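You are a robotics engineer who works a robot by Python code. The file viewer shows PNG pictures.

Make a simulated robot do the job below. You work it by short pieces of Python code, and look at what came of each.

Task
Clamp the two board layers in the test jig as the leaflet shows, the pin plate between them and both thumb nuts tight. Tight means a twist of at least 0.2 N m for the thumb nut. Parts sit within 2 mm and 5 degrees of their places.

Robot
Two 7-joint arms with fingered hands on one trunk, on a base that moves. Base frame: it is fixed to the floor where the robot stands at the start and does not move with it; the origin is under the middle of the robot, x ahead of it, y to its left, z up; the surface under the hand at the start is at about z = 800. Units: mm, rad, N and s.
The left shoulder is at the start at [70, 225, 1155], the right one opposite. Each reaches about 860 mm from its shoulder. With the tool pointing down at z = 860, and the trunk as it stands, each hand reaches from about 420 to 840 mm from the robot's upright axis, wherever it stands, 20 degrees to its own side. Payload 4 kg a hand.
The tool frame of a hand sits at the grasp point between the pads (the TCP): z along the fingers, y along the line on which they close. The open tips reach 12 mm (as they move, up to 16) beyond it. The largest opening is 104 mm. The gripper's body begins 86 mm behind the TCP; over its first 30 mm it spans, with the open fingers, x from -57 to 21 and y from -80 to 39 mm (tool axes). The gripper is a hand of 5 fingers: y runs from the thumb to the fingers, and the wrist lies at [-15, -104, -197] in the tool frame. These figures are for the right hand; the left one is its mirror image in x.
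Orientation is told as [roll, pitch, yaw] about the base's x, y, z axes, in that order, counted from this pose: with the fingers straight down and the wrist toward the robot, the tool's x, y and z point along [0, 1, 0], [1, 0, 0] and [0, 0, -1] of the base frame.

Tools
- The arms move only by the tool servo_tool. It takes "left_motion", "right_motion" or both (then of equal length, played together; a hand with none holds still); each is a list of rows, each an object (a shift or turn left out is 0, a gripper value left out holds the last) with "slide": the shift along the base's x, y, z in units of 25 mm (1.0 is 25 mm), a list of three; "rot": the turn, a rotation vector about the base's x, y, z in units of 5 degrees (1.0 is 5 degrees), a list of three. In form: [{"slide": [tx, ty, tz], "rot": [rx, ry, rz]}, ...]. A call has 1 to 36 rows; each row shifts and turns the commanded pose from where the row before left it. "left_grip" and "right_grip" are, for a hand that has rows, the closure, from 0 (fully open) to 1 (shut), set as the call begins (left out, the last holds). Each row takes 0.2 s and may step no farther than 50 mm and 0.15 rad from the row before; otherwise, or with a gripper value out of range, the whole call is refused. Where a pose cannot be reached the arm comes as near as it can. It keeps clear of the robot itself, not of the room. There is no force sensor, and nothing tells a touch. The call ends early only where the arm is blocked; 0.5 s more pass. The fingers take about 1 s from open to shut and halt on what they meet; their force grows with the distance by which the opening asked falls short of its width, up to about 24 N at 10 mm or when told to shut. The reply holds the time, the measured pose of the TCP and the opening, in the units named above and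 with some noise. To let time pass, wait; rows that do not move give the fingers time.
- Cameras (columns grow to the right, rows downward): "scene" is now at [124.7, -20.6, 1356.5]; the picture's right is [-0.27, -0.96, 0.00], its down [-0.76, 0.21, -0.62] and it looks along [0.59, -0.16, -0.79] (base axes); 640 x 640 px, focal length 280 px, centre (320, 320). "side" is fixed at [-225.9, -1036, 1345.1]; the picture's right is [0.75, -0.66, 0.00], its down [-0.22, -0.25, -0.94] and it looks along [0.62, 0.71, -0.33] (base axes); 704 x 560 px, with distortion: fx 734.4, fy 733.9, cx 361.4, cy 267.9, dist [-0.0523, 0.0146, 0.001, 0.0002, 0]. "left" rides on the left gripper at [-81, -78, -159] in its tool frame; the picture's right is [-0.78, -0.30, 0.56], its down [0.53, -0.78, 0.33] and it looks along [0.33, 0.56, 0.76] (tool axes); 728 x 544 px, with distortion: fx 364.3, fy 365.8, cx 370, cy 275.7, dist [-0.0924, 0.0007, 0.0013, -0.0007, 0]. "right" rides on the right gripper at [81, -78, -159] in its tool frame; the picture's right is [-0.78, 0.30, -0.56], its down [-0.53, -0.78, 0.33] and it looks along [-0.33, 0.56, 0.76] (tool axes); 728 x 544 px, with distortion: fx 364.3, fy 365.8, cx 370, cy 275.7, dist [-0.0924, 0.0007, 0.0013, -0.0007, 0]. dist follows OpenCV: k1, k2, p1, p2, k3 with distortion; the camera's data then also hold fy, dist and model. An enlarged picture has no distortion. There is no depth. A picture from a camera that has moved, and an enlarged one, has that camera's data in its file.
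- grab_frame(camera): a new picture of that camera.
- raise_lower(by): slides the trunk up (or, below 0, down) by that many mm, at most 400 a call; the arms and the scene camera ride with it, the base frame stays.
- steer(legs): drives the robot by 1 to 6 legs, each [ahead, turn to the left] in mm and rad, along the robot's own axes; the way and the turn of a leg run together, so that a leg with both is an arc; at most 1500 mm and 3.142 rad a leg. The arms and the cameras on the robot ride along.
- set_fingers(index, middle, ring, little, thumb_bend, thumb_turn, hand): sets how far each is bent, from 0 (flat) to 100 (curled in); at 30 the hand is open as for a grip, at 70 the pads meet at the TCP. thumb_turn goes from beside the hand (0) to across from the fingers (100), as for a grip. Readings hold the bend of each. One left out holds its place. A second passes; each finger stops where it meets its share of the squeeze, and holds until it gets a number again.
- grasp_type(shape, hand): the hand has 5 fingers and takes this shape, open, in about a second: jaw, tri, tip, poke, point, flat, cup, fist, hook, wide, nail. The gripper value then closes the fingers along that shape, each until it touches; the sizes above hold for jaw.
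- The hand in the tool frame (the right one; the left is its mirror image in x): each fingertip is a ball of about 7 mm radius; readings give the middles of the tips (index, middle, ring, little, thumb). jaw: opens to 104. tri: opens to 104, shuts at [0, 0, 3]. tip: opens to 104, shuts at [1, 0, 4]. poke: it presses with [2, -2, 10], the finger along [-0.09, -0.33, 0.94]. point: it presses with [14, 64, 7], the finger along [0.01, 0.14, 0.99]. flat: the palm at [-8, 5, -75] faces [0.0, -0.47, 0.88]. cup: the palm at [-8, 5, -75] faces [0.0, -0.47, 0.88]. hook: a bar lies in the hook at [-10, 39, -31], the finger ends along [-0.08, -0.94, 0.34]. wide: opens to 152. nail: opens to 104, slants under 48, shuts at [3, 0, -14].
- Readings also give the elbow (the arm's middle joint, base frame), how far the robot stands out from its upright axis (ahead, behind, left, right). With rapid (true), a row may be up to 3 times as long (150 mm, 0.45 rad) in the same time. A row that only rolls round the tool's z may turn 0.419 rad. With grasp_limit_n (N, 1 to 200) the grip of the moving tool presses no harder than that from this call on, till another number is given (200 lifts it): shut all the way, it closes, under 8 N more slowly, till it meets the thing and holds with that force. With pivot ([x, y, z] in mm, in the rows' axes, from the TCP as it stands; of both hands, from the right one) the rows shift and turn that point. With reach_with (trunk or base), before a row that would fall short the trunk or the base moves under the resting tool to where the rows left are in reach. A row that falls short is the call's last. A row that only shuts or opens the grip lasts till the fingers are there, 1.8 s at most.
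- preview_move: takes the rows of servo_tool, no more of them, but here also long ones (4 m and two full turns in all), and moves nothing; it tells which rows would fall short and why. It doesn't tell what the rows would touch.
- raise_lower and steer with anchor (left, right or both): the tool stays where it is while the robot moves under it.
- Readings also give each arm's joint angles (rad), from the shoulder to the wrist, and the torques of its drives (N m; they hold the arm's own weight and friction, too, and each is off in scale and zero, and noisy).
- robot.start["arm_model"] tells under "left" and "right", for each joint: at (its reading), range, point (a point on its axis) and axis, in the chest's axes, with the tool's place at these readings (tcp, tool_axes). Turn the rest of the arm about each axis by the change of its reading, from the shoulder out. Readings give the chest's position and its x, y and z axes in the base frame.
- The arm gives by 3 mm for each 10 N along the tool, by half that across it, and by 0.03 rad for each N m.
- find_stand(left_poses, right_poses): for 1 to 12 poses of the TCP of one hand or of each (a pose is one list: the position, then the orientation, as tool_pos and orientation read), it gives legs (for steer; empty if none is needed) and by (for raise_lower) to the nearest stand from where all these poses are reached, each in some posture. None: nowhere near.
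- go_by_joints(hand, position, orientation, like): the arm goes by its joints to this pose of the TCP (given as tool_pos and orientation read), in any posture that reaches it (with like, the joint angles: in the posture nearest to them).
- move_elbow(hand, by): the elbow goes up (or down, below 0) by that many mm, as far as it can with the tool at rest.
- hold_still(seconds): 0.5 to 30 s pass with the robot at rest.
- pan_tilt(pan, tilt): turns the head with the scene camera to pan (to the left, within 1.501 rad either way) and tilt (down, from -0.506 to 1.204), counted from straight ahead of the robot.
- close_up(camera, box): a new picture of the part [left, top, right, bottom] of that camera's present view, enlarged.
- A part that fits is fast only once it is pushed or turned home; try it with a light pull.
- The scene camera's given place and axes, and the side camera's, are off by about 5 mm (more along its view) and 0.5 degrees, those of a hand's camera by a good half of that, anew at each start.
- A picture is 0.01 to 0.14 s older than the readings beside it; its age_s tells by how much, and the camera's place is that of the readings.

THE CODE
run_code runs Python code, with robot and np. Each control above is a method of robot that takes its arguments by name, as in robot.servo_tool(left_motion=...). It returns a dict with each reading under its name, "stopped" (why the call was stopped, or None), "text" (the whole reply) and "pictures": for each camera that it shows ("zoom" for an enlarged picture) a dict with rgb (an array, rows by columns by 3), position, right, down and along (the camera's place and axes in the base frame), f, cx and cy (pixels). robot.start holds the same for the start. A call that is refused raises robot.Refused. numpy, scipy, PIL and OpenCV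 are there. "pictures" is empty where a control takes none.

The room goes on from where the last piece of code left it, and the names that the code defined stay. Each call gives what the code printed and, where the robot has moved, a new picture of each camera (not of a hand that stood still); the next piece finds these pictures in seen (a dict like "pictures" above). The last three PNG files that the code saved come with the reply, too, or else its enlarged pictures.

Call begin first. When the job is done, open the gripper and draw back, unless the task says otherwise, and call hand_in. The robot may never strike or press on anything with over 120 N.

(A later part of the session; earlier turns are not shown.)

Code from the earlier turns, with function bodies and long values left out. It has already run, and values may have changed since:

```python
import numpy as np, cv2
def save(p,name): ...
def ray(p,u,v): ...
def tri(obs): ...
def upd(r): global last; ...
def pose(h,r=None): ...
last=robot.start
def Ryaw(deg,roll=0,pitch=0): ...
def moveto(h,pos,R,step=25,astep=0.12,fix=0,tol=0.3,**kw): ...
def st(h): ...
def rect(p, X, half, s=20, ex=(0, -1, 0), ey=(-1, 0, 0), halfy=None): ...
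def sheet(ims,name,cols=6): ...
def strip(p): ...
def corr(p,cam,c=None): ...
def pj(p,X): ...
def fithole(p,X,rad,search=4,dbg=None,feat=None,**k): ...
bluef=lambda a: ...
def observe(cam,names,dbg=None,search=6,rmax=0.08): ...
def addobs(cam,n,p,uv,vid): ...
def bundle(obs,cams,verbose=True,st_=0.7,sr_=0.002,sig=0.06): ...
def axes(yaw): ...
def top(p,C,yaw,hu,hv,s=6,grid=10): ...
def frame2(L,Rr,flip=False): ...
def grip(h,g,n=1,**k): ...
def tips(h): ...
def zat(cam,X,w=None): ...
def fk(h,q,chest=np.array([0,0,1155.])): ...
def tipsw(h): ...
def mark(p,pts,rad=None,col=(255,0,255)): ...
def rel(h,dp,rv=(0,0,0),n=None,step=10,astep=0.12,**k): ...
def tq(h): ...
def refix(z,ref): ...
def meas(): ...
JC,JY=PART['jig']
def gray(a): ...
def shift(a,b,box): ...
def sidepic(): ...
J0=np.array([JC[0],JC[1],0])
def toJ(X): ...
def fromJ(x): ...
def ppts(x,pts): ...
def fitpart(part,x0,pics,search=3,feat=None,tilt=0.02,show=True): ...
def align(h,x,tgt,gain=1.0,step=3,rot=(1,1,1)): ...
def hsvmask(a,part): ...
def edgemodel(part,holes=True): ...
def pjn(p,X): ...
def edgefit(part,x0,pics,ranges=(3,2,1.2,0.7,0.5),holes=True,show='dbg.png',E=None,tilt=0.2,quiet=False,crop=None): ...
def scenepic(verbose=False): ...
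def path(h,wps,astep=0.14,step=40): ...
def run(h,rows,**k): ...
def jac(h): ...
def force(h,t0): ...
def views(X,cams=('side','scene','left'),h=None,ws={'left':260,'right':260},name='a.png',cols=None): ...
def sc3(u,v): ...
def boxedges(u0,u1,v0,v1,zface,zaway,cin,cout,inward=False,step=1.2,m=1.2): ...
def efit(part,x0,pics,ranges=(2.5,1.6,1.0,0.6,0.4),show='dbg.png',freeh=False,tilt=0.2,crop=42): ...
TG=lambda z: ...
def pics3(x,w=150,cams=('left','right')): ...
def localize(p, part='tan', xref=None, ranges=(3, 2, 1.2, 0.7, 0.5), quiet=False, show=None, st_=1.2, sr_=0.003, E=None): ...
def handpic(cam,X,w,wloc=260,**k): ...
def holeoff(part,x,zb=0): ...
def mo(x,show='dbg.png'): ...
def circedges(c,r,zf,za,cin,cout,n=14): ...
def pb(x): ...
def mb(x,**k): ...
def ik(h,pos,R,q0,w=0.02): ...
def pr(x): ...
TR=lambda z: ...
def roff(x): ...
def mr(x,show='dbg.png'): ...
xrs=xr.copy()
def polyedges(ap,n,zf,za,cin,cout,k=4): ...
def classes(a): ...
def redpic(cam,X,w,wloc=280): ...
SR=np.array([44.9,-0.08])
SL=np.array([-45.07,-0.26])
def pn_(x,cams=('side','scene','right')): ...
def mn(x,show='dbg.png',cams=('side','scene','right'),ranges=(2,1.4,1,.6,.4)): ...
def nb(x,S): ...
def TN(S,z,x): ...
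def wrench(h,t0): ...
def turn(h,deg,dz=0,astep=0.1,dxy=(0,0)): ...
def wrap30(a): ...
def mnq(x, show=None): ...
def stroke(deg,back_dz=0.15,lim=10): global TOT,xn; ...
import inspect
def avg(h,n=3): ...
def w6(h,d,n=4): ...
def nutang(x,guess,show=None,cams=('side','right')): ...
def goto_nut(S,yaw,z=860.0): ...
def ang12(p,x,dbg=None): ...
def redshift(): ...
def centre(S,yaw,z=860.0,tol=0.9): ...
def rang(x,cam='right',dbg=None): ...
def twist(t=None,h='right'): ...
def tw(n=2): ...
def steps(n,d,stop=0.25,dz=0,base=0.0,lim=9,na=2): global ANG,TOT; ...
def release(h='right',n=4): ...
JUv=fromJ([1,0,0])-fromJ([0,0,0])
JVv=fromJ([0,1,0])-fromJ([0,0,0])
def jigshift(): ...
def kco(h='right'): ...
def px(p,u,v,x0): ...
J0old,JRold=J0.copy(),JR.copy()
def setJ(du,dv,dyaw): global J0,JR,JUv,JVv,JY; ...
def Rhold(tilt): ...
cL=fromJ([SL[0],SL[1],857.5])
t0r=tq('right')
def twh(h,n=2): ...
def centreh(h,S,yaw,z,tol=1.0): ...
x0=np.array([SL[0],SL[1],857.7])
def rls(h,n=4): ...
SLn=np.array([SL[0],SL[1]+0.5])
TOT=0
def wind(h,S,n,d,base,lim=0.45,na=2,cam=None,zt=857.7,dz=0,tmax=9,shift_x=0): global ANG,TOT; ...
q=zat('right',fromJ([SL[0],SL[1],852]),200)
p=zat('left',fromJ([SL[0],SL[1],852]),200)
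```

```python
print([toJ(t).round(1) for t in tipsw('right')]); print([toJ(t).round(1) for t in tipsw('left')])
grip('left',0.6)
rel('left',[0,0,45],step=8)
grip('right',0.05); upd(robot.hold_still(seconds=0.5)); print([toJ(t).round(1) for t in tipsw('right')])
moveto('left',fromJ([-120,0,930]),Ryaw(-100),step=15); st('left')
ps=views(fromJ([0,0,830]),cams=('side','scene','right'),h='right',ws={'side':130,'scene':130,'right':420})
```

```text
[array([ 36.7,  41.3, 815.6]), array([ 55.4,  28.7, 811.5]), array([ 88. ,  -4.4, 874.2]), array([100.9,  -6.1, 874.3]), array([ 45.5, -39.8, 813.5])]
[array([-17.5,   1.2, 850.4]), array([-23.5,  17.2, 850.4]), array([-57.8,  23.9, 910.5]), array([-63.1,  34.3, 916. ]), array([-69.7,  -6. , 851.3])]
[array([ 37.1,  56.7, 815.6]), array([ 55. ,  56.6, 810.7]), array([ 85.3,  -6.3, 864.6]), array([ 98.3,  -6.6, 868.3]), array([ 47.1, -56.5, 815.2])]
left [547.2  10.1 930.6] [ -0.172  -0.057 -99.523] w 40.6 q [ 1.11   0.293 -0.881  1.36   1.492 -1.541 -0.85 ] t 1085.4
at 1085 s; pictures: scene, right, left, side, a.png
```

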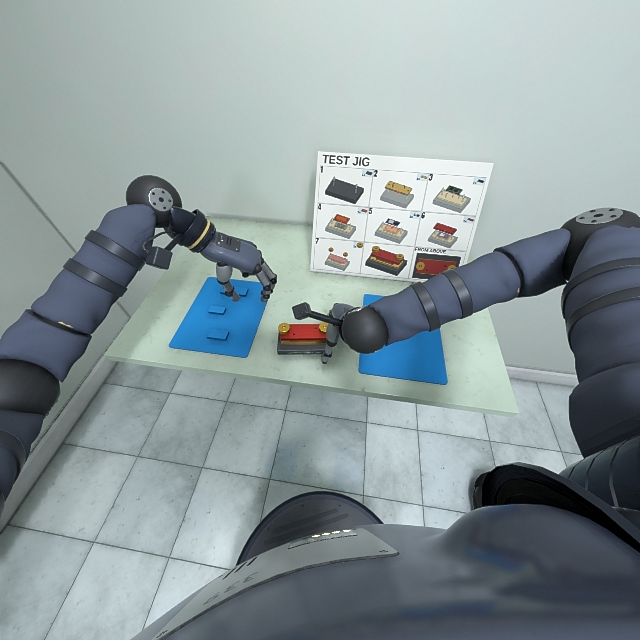

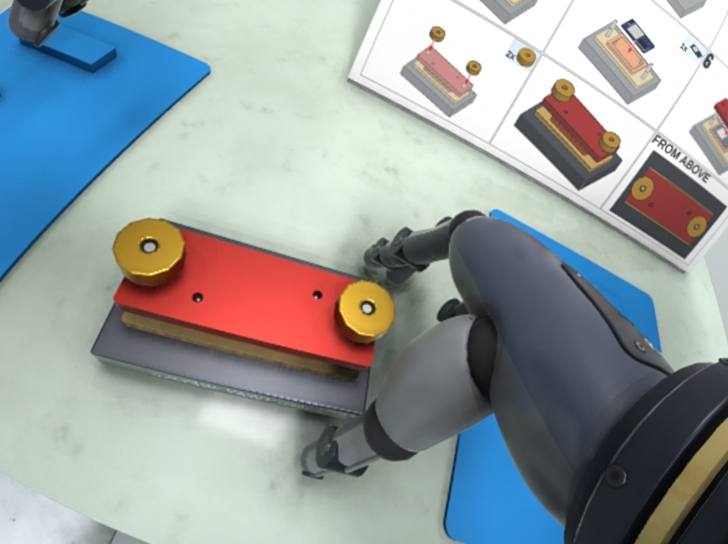

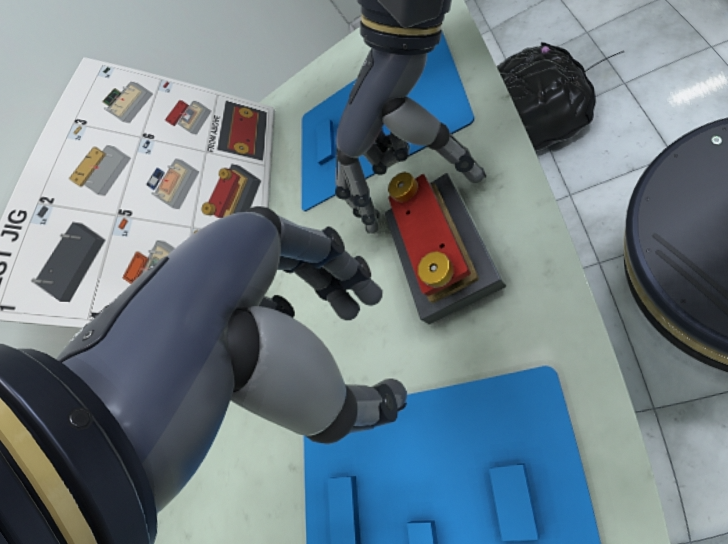

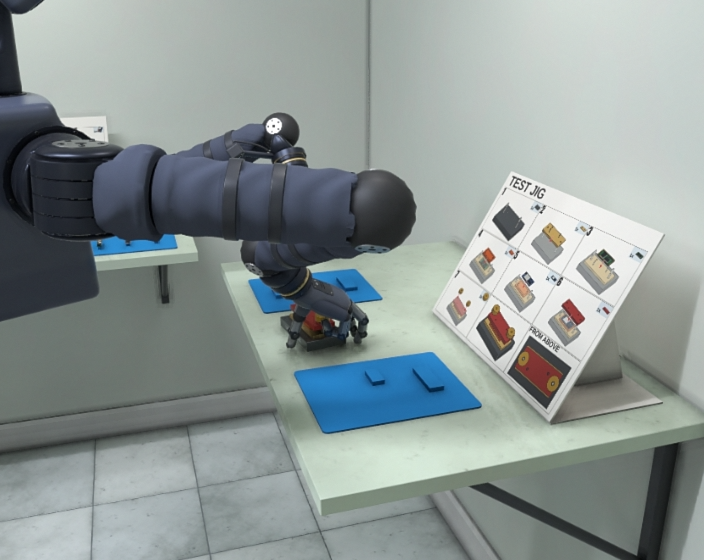

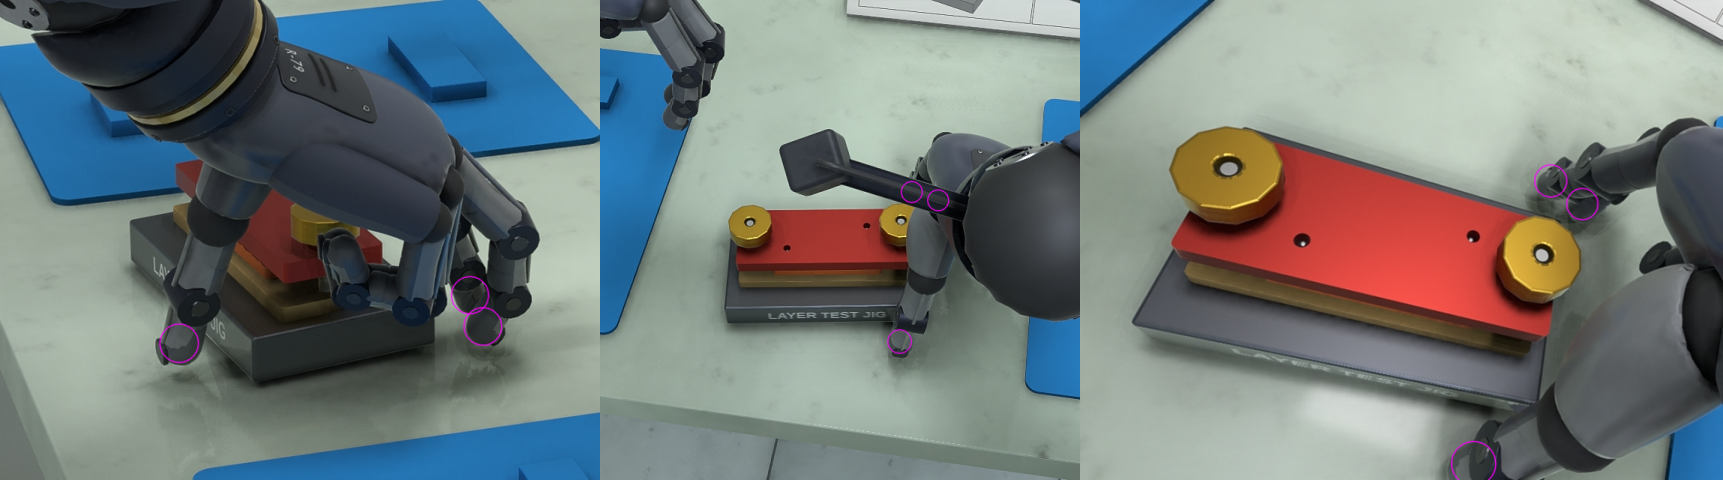

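```python
C_,R_=ps['scene'],ps['right']
XL,r1=tri([px(C_,749.5,221.5,600),px(R_,1228.5,166,1080)]); XR,r2=tri([px(C_,900.5,220,600),px(R_,1543,253,1080)])
print(toJ(XL),r1,toJ(XR),r2)
def newJ(XL,XR):
    a,b=toJ(XL),toJ(XR); m=(a+b)/2; dy=np.degrees(np.arctan2(b[1]-a[1],b[0]-a[0]))-0.11
    setJ(m[0]+0.085,m[1]+0.17,dy); print('J',J0,JY,'moved',np.linalg.norm(J0-J0old),JY+23.83)
newJ(XL,XR)
for S in (SL,SR):
    x0=np.array([S[0],S[1],857.7]); print(rang(x0,'right'),rang(x0,'left'),rang(x0,'scene'))
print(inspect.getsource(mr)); print(nb,TN)
```

```text
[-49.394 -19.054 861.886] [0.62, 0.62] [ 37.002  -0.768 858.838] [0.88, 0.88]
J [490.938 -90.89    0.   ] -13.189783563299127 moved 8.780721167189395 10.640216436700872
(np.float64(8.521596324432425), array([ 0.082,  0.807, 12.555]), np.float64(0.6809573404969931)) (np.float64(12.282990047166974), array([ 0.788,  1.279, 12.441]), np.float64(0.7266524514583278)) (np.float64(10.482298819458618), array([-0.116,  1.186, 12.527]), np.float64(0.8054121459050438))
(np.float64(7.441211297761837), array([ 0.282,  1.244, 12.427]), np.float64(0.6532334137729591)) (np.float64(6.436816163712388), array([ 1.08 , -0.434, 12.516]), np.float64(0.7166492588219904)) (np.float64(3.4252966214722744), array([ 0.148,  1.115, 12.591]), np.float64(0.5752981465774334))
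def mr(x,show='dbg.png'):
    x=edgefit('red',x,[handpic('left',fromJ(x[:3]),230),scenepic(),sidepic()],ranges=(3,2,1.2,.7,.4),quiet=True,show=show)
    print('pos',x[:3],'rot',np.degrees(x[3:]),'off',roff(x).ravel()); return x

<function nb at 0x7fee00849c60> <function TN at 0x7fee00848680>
at 1085 s; pictures: 3319_zoom.png, 3320_zoom.png, 3322_zoom.png
```

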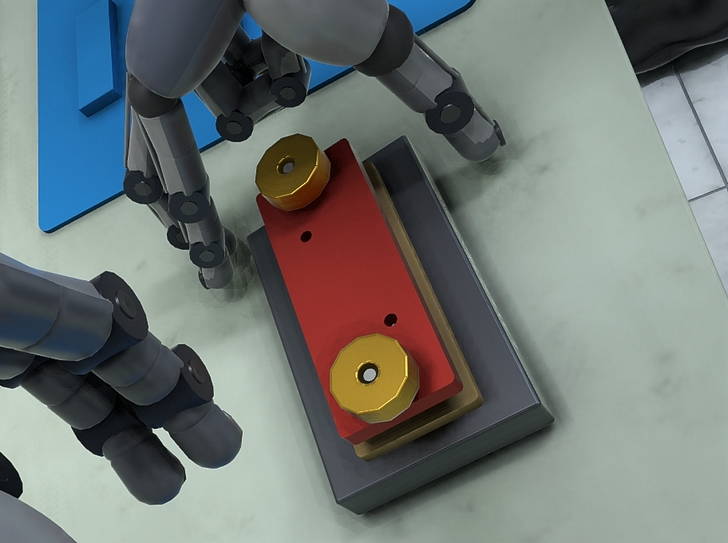

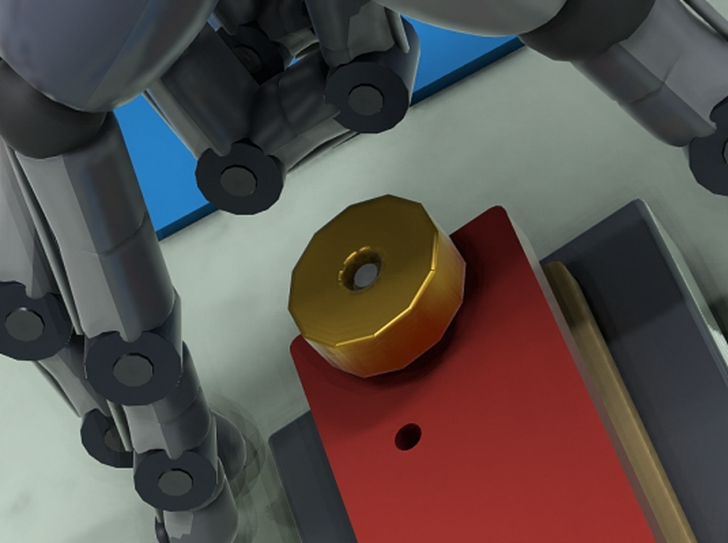

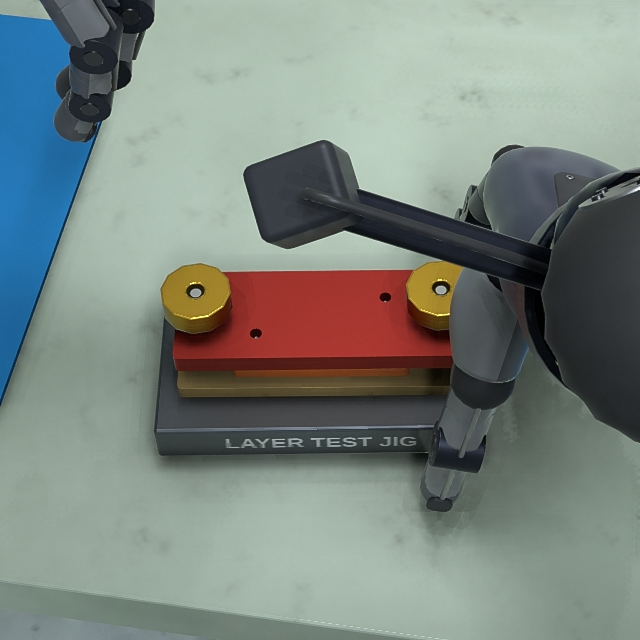

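```python
rel('right',[0,0,40]+JUv*10,step=8); 
moveto('right',fromJ([100,0,925]),Rhold(20),step=15); st('right')
def jigfit(cams=('side','scene','left','right'),show='dbg.png',apply=True):
    X=fromJ([0,0,840]); pp=[zat(c,X,{'side':120,'scene':None}.get(c,300)) for c in cams]
    x=edgefit('red',xrs.copy(),pp,ranges=(4,3,2,1.2,.7,.5),quiet=True,show=show)
    print('red',x[:3],np.degrees(x[3:]))
    if apply:
        dy=np.degrees(x[5]-xrs[5]); a=np.radians(dy); Rz=np.array([[np.cos(a),-np.sin(a)],[np.sin(a),np.cos(a)]]); d=x[:2]-Rz@xrs[:2]
        setJ(d[0],d[1],dy); print('J',J0,round(JY,2),'moved',(J0-J0old).round(1),round(JY+23.83,2))
    return x
x=jigfit(cams=('side','scene','left'))
```

```text
right [ 468.2 -188.8  923.2] [ 20.225  -0.229 -12.949] w 94.6 q [ 1.778  1.145 -2.023  2.356  0.724 -1.016  1.848] t 1088.7
red [ -1.362   1.936 843.637] [-0.236  0.706 -0.58 ]
J [493.241 -89.399   0.   ] -14.04 moved [-3.9  7.7  0. ] 9.79
at 1089 s; pictures: scene, right, side, dbg.png
```

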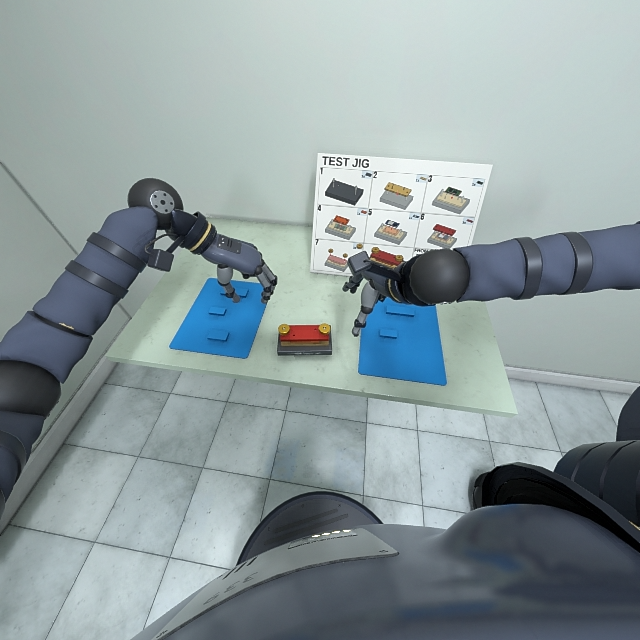

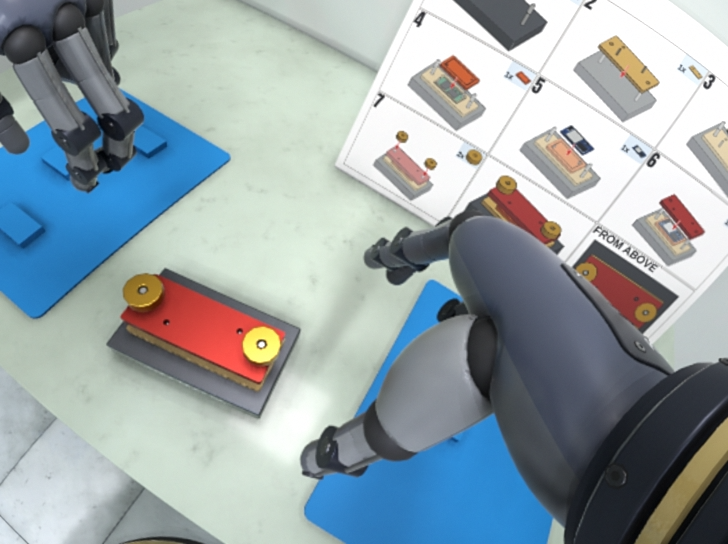

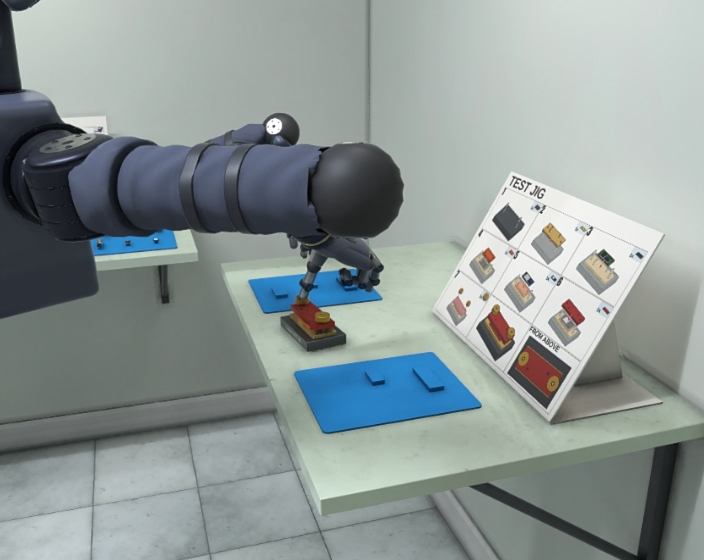

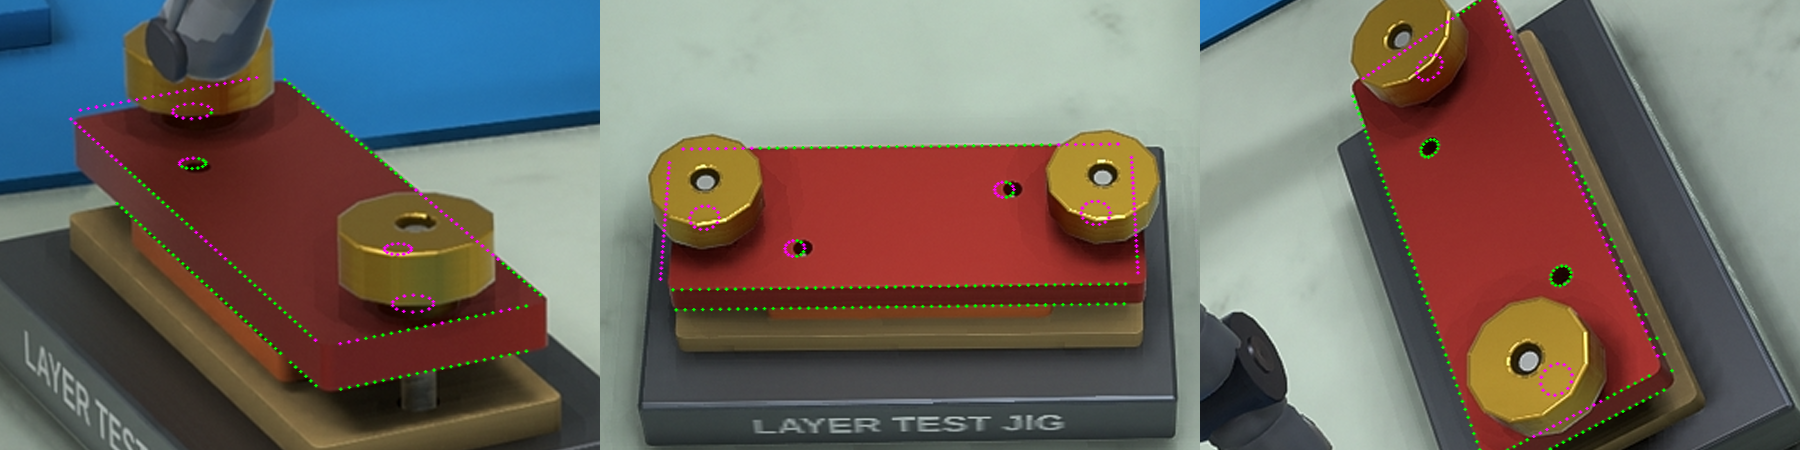

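```python
RHr=Rhold(18); PHr=fromJ([40,0,816.7]); grip('right',0.1)
r=moveto('right',PHr+[0,0,70]+JUv*22,RHr,step=15); print(r['stopped'])
r=moveto('right',PHr+[0,0,28]+JUv*9,RHr,step=10); print(r['stopped']); st('right')
t0r=tq('right')
r=moveto('right',PHr+[0,0,4]+JUv,RHr,step=6); st('right'); print(force('right',t0r))
r=moveto('right',PHr,RHr,step=3); st('right'); print(force('right',t0r)); t0r=tq('right')
print([toJ(t).round(1) for t in tipsw('right')])
grip('right',0.42,grasp_limit_n=6); upd(robot.hold_still(seconds=0.5))
grip('right',0.42,grasp_limit_n=25); upd(robot.hold_still(seconds=0.5)); st('right'); print(force('right',t0r)); print([toJ(t).round(1) for t in tipsw('right')])
ps=views(fromJ([20,0,830]),cams=('side','scene','right'),h='right',ws={'side':130,'scene':140,'right':420})
```

```text
None
None
right [ 481.1 -139.7  842.8] [ 18.048   0.286 -14.095] w 94.2 q [ 1.559  0.876 -2.037  2.217  0.494 -1.091  2.086] t 1092.5
right [ 483.5 -128.8  821.5] [ 18.048   0.172 -14.095] w 94.2 q [ 1.494  0.826 -2.032  2.175  0.44  -1.098  2.122] t 1094.0
[-0.007 -0.107 -0.622]
right [ 483.5 -128.6  816.8] [ 18.105  -0.286 -13.522] w 94.2 q [ 1.478  0.82  -2.035  2.168  0.41  -1.094  2.126] t 1094.9
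[ 0.77   0.271 -1.3  ]
[array([ 30.4,  53.6, 816. ]), array([ 47.2,  54.7, 810.2]), array([ 80.8,  -6.9, 862.4]), array([ 94. ,  -7.1, 865.3]), array([ 39.5, -54.6, 813.7])]
right [ 483.3 -128.1  816.7] [ 17.934  -0.344 -13.636] w 69.4 q [ 1.478  0.82  -2.035  2.166  0.412 -1.094  2.126] t 1097.6
[ 4.743 -0.011 -2.582]
[array([ 29.4,  40.8, 816.2]), array([ 47.2,  40.9, 810.3]), array([ 84.3,  -4.8, 871.1]), array([ 95.4,  -6.4, 872. ]), array([ 39.5, -42.1, 813.6])]
at 1098 s; pictures: scene, right, side, a.png
```

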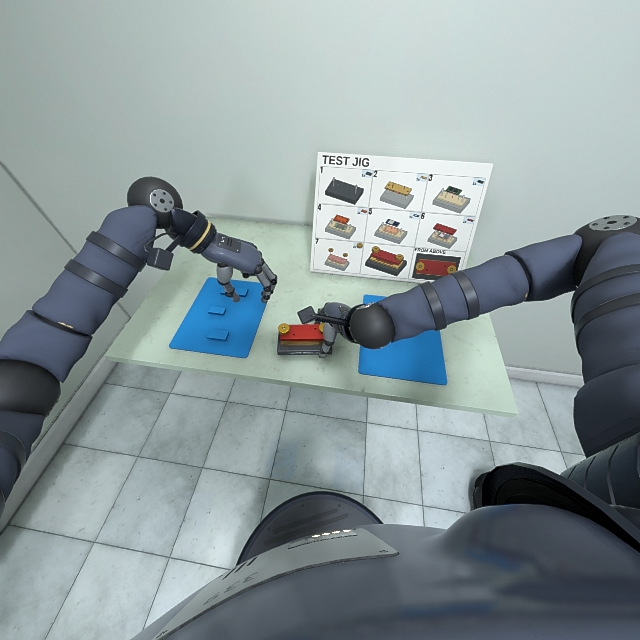

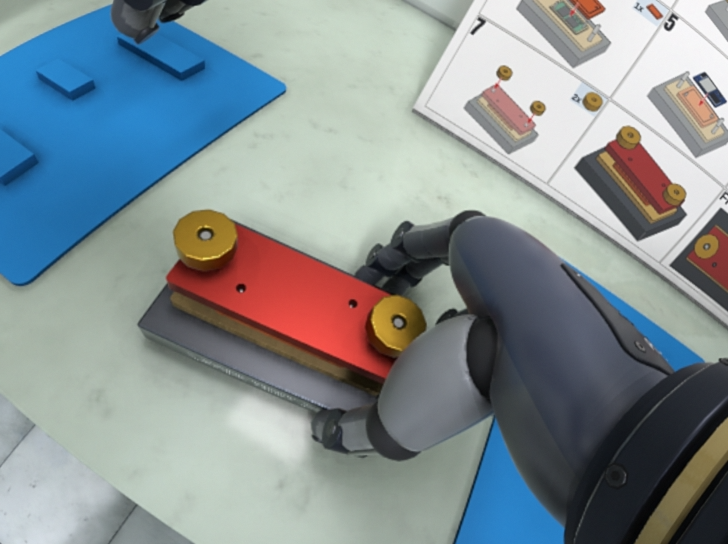

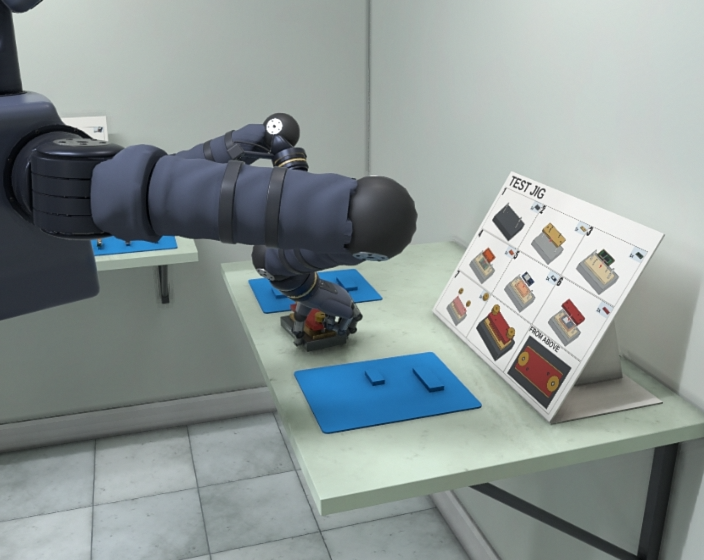

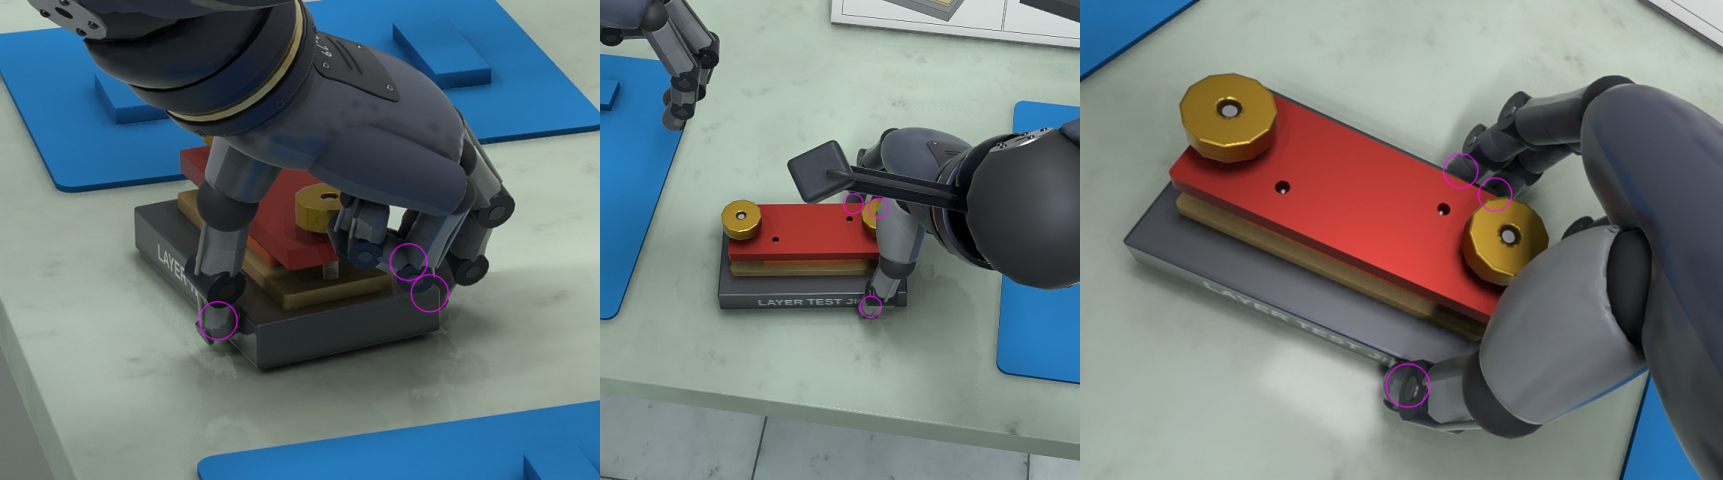

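```python
p,R=pose('right'); pj_=toJ(p); tgt=J0old+JRold@pj_; dy=-23.83-JY
r=rel('right',tgt-p+[0,0,0.3],[0,0,np.radians(dy-0.5)],n=10); print(r['stopped']); upd(robot.hold_still(seconds=0.5)); st('right'); print([t.round(1) for t in np.array(last['right_fingertips'])])
J0=J0old.copy(); JR=JRold.copy(); JY=-23.83; JUv=JR[:,0].copy(); JVv=JR[:,1].copy()
x=jigfit(cams=('scene','left','right'))
```

```text
None
right [ 479.9 -130.5  817.5] [ 18.163  -0.229 -22.804] w 68.4 q [ 1.47   0.78  -2.016  2.196  0.436 -1.257  2.271] t 1100.4
[array([ 8.7, 40.3,  3.8]), array([-8.4, 41. ,  3.7]), array([-25.4,  -4.5, -65.4]), array([-37.1,  -4.5, -71.3]), array([  0.4, -43. ,   3.2])]
red [  1.39   -0.238 838.47 ] [-16.779  -8.364  -3.425]
J [496.619 -97.704   0.   ] -27.52 moved [-0.5 -0.6  0. ] -3.69
at 1100 s; pictures: scene, right, side, dbg.png
```

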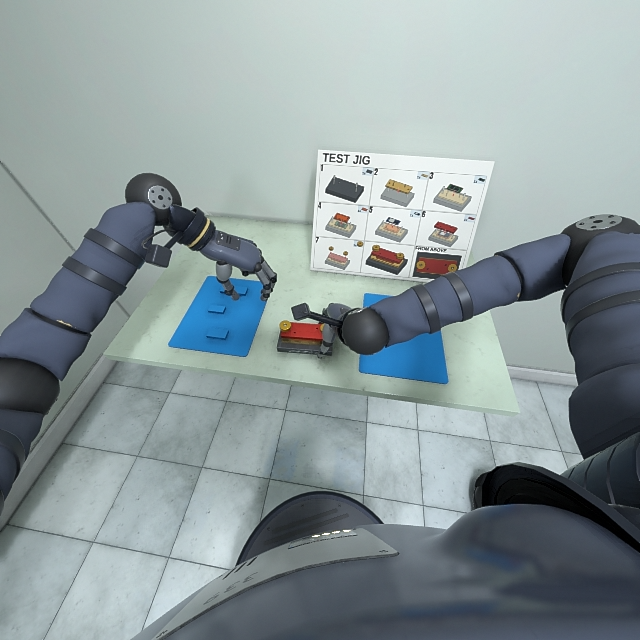

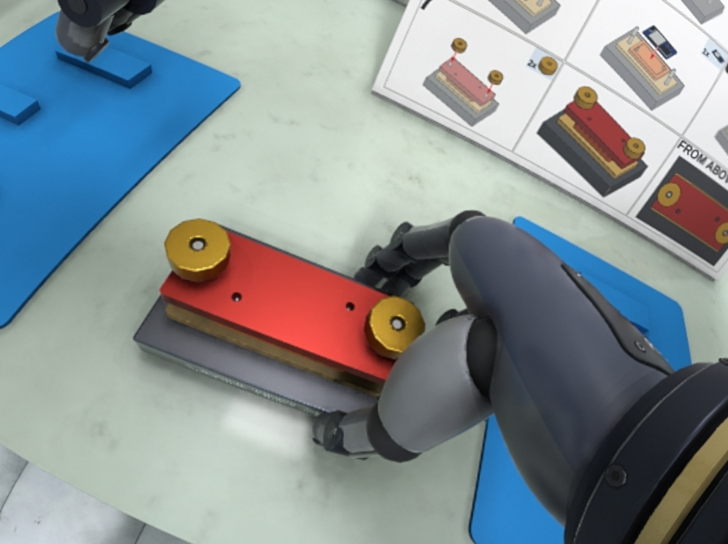

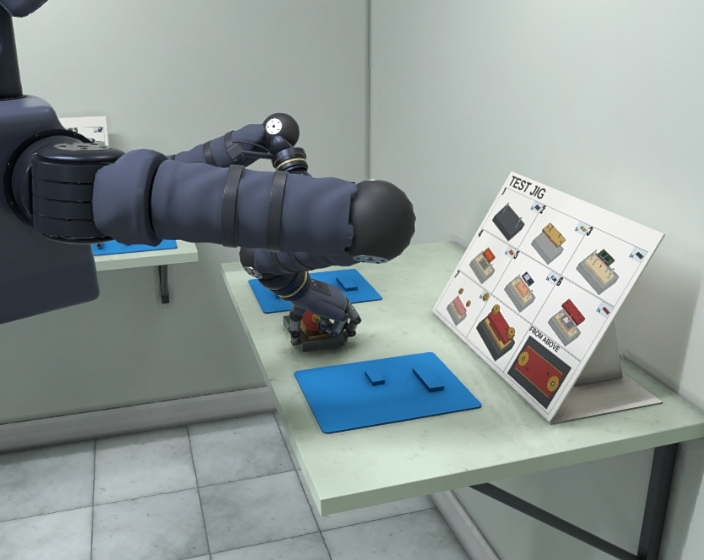

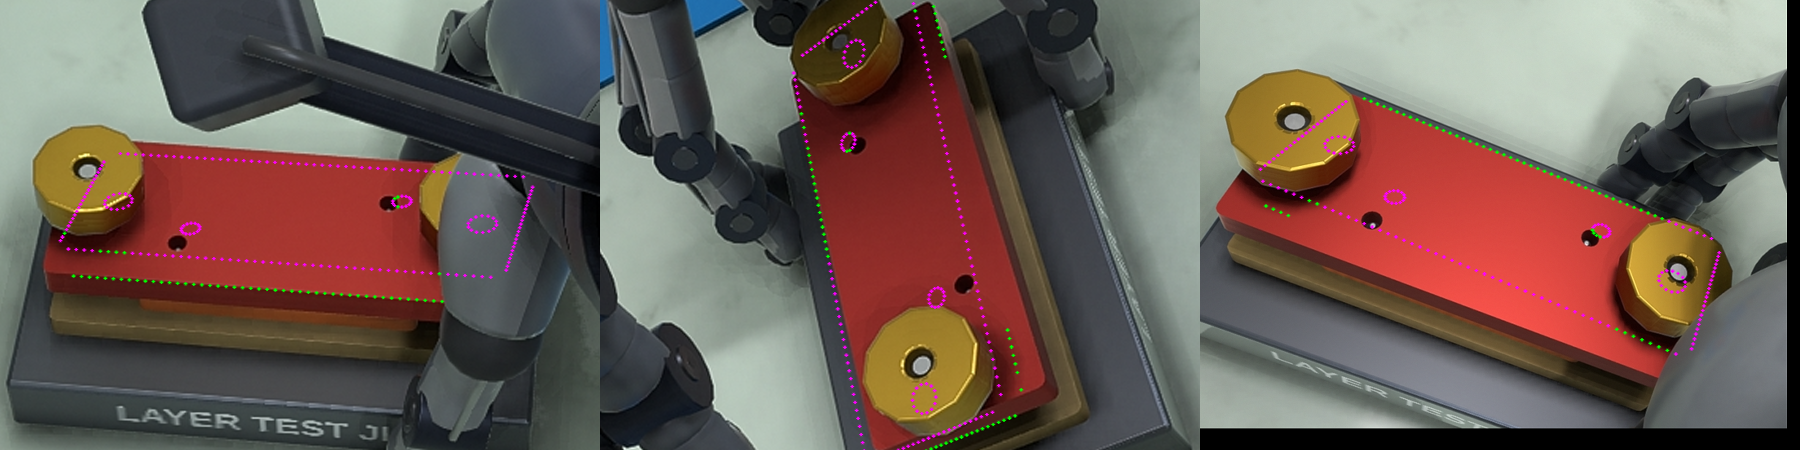

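```python
def onplane(p,u,v,z):
    o,d=ray(p,u,v); return o+d*(z-o[2])/d[2]
def nutxy(cam,X,w=None,zt=857.7):
    p=zat(cam,X,w if cam!='scene' else None); best=None; x=toJ(X); x[2]=zt
    for d in [(0,0),(1.8,0),(-1.8,0),(0,1.8),(0,-1.8),(1.8,1.8),(1.8,-1.8),(-1.8,1.8),(-1.8,-1.8)]:
        a,o,s=ang12(p,x+[d[0],d[1],0]); o=o+[d[0],d[1],0]
        if best is None or s>best[2]: best=(a,o,s)
        if best[2]>0.56: break
    return fromJ(x+[best[1][0],best[1][1],0]),best[0],best[2],best[1][2]
pr_=corr(seen['right'],'right')
XL=onplane(pr_,197.5,243,857.3); XR=onplane(pr_,397,323,857.3); print(XL,XR,np.linalg.norm(XL-XR))
for cam in ('right','left','scene'):
    print(cam,nutxy(cam,XL,121),nutxy(cam,XR,121))
```

```text
[506.51  -51.622 857.3  ] [ 475.178 -135.09   857.3  ] 89.15567195988345
right (array([505.892, -51.888, 857.7  ]), np.float64(-12.658009418818393), np.float64(0.7742527433239328), np.float64(12.454122071498835)) (array([ 474.839, -135.778,  857.7  ]), np.float64(-14.599191632828305), np.float64(0.5718154283815271), np.float64(12.132295956415529))
left (array([508.681, -49.699, 857.7  ]), np.float64(-8.733830807272296), np.float64(0.6983531828327787), np.float64(12.405289849970742)) (array([ 477.439, -133.657,  857.7  ]), np.float64(13.638844048326513), np.float64(0.6429014342646792), np.float64(12.487515947231318))
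scene (array([507.846, -51.347, 857.7  ]), np.float64(-12.25755058475505), np.float64(0.8071488511544481), np.float64(12.550613929590952)) (array([ 476.673, -135.43 ,  857.7  ]), np.float64(-7.4547488006442455), np.float64(0.47955329452296475), np.float64(12.147297316224478))
at 1100 s; pictures: 3364_zoom.png, 3366_zoom.png, 3368_zoom.png
```

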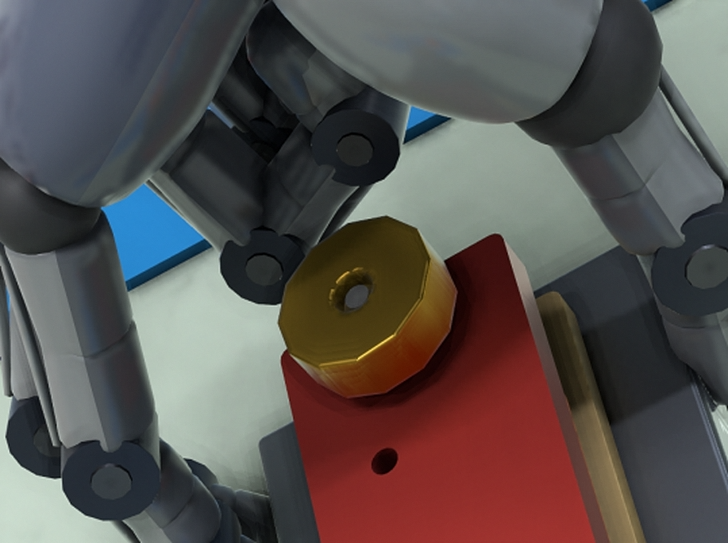

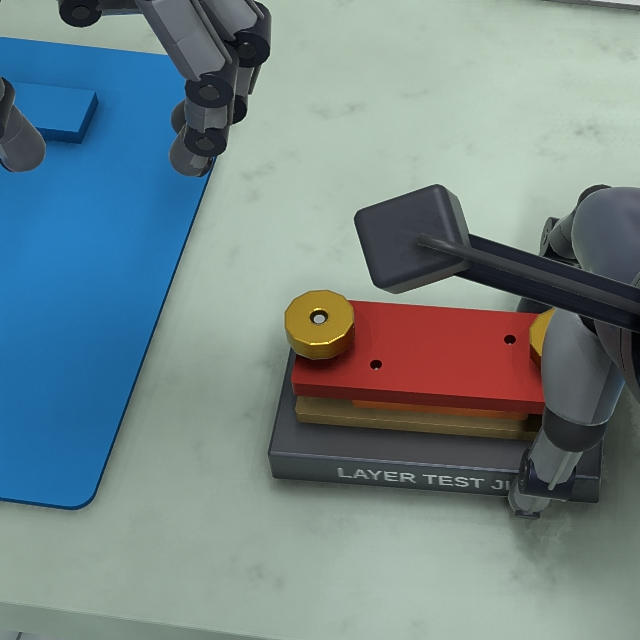

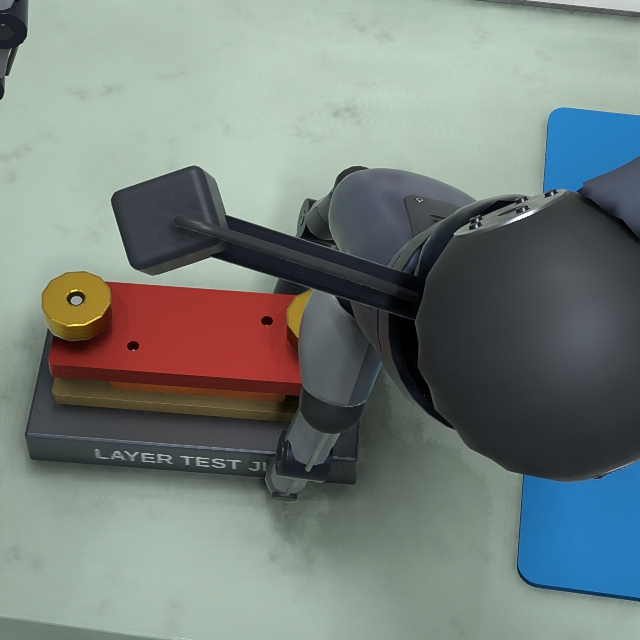

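```python
newJ(np.array([507.5,-51.0,857.7]),np.array([476.3,-135.0,857.7]))
t0r=tq('right'); rel('right',[0,0,-3.0],n=2); upd(robot.hold_still(seconds=0.5)); st('right'); print(force('right',t0r),[toJ(t).round(1) for t in tipsw('right')[[0,1,4]]])
cL=fromJ([SL[0],SL[1],858.3])
r=moveto('left',cL+[0,0,35],Ryaw(-85),step=15); print(r['stopped']); grip('left',0.66)
r=moveto('left',cL+[0,0,14],Ryaw(-85),step=8)
def nut_tool(h,S):
    X,a,s,r0=nutxy(h,fromJ([S[0],S[1],857.7]),121); p,R=pose(h); t=R.T@(X-p); print('   nut',X[:2].round(1),'in tool',t.round(1),'sc %.2f r %.2f'%(s,r0)); return X,t
def centre2(h,S,yaw,z,off=(0,0),tol=0.7,n=4):
    for i in range(n):
        X,t=nut_tool(h,S); p,R=pose(h)
        e=t[:2]-np.array(off); ye=abs(np.degrees(last[h+'_orientation'][2])-yaw)
        if np.linalg.norm(e)<tol and abs(p[2]-z)<0.7 and ye<2: break
        Rt=Ryaw(yaw); tg=np.r_[X[:2],z]-Rt[:,:2]@np.array(off)
        r=moveto(h,tg,Rt,step=6,astep=0.14)
        if r['stopped']: print(r['stopped']); break
    else: nut_tool(h,S)
    st(h)
centre2('left',SL,-85,858.3)
ps=views(fromJ([-45,0,850]),cams=('scene','right','left'),h='left',ws={'scene':160,'right':260,'left':260})
```

```text
J [492.011 -93.154   0.   ] -20.486435213836383 moved 6.476761733828498 3.343564786163615
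right [ 480.4 -130.1  815.6] [ 18.392  -0.286 -22.976] w 66.6 q [ 1.464  0.782 -2.016  2.192  0.431 -1.257  2.272] t 1101.7
[-1.049 -2.058  4.518] [array([ 29.8,  42.9, 815.9]), array([ 47.4,  41.8, 808.6]), array([ 34.8, -42.6, 813. ])]
None
   nut [509.1 -50.7] in tool [ 0.6 -0.2 14.1] sc 0.64 r 12.59
   nut [507.7 -49.9] in tool [-1.1 -0.5 -0.3] sc 0.70 r 12.47
   nut [508.4 -50.5] in tool [0.5 0.6 0.7] sc 0.71 r 12.61
   nut [506.7 -50.2] in tool [-1.1 -0.2  0.9] sc 0.69 r 12.38
   nut [506.8 -50.1] in tool [ 0.2 -2.5  3.1] sc 0.69 r 12.38
left [506.8 -52.6 860.8] [  0.229   0.115 -85.199] w 37.2 q [ 0.944  0.264 -0.979  1.553  1.218 -1.318 -0.482] t 1108.3
at 1108 s; pictures: scene, left, side, a.png
```

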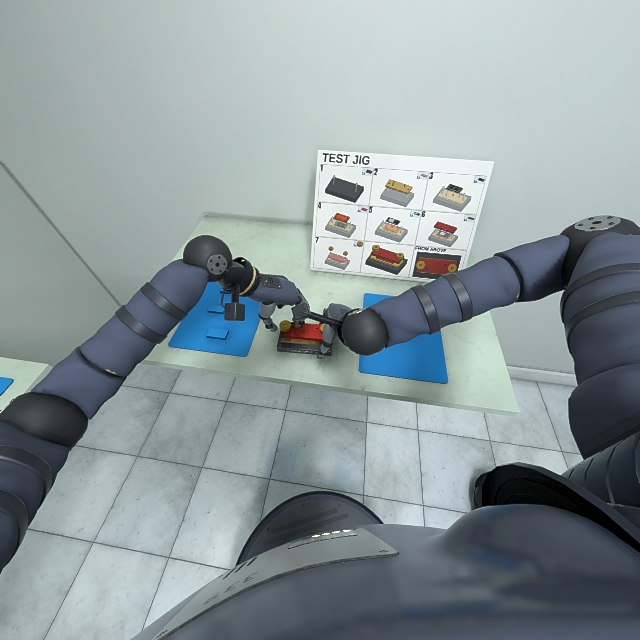

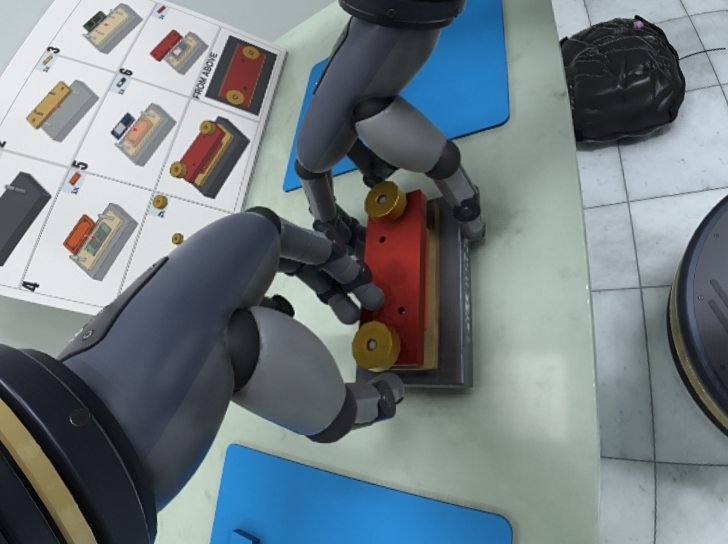

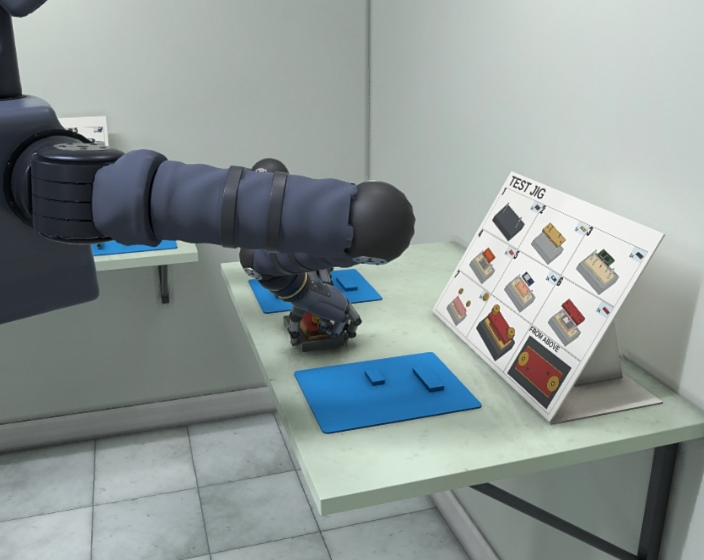

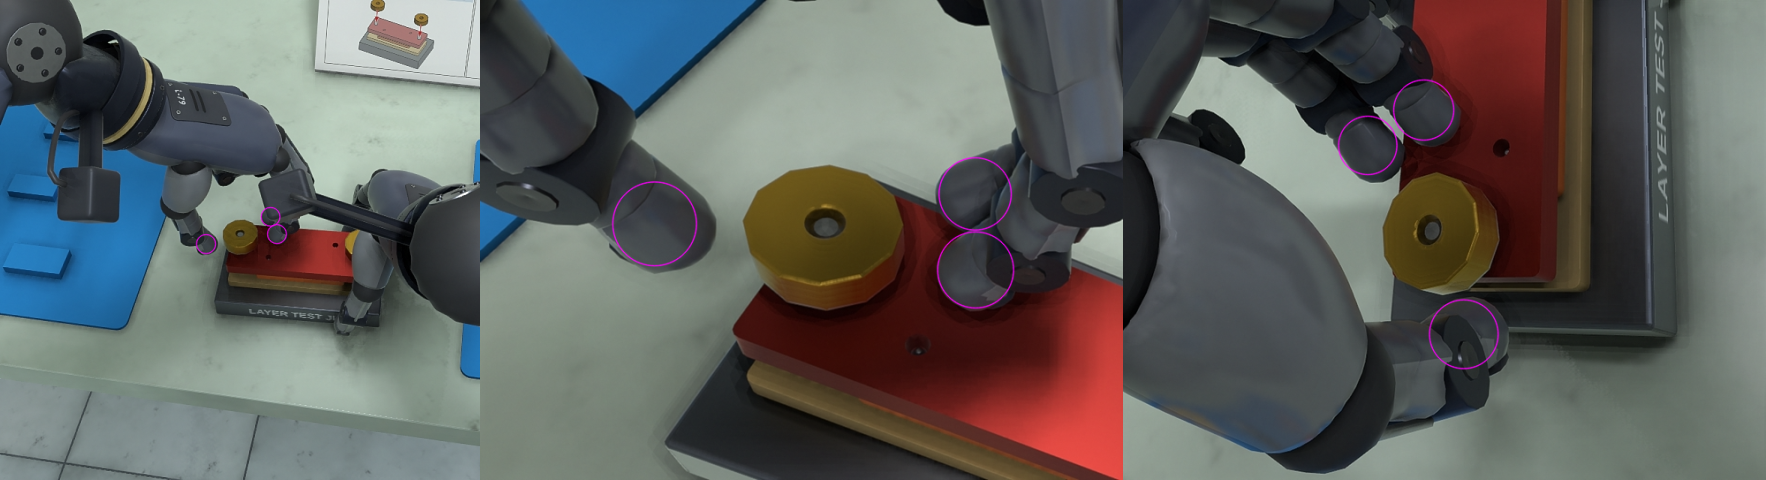

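```python
def survey(h,S,n=6):
    acc=np.zeros(3); E=[];Pz=[];Rr=[]
    for i in range(n):
        d=np.array([0,0,0.4 if i%2==0 else -0.4]); rel(h,d,n=1); acc+=d
        X,a,s,r0=nutxy(h,fromJ([S[0],S[1],857.7]),121); p,R=pose(h)
        E.append(X-(p-acc)); Pz.append(p-acc); Rr.append(r0)
    E=np.array(E); Pz=np.array(Pz); print('  nut-tcp',E.mean(0).round(2),'sd',E.std(0).round(2),'tcp',Pz.mean(0).round(1),'sd',Pz.std(0).round(2),'r',np.round(Rr,2),'z',Pz[:,2].round(1))
    return E.mean(0)-acc
e=survey('left',SL)
p,R=pose('left'); d=e+[0,0,0.5]; print(d)
rel('left',d,n=1)
e=survey('left',SL,4); print(R.T@e)
```

```text
nut-tcp [-0.75  0.56 -2.5 ] sd [1.42 1.73 0.35] tcp [507.9 -51.1 860.2] sd [1.31 0.96 0.35] r [12.37 12.37 12.57 12.56 12.46 12.45] z [860.4 860.7 859.7 860.3 859.8 860.3]
[-0.745  0.56  -2.   ]
  nut-tcp [ 1.1  -0.59  0.8 ] sd [0.05 0.09 0.2 ] tcp [506.9 -50.4 856.9] sd [0.04 0.05 0.2 ] r [12.46 12.45 12.47 12.46] z [856.7 857.1 856.7 857.1]
[ 1.054  0.676 -0.797]
at 1114 s; pictures: scene, side, 3419_zoom.png, 3422_zoom.png, 3425_zoom.png
```

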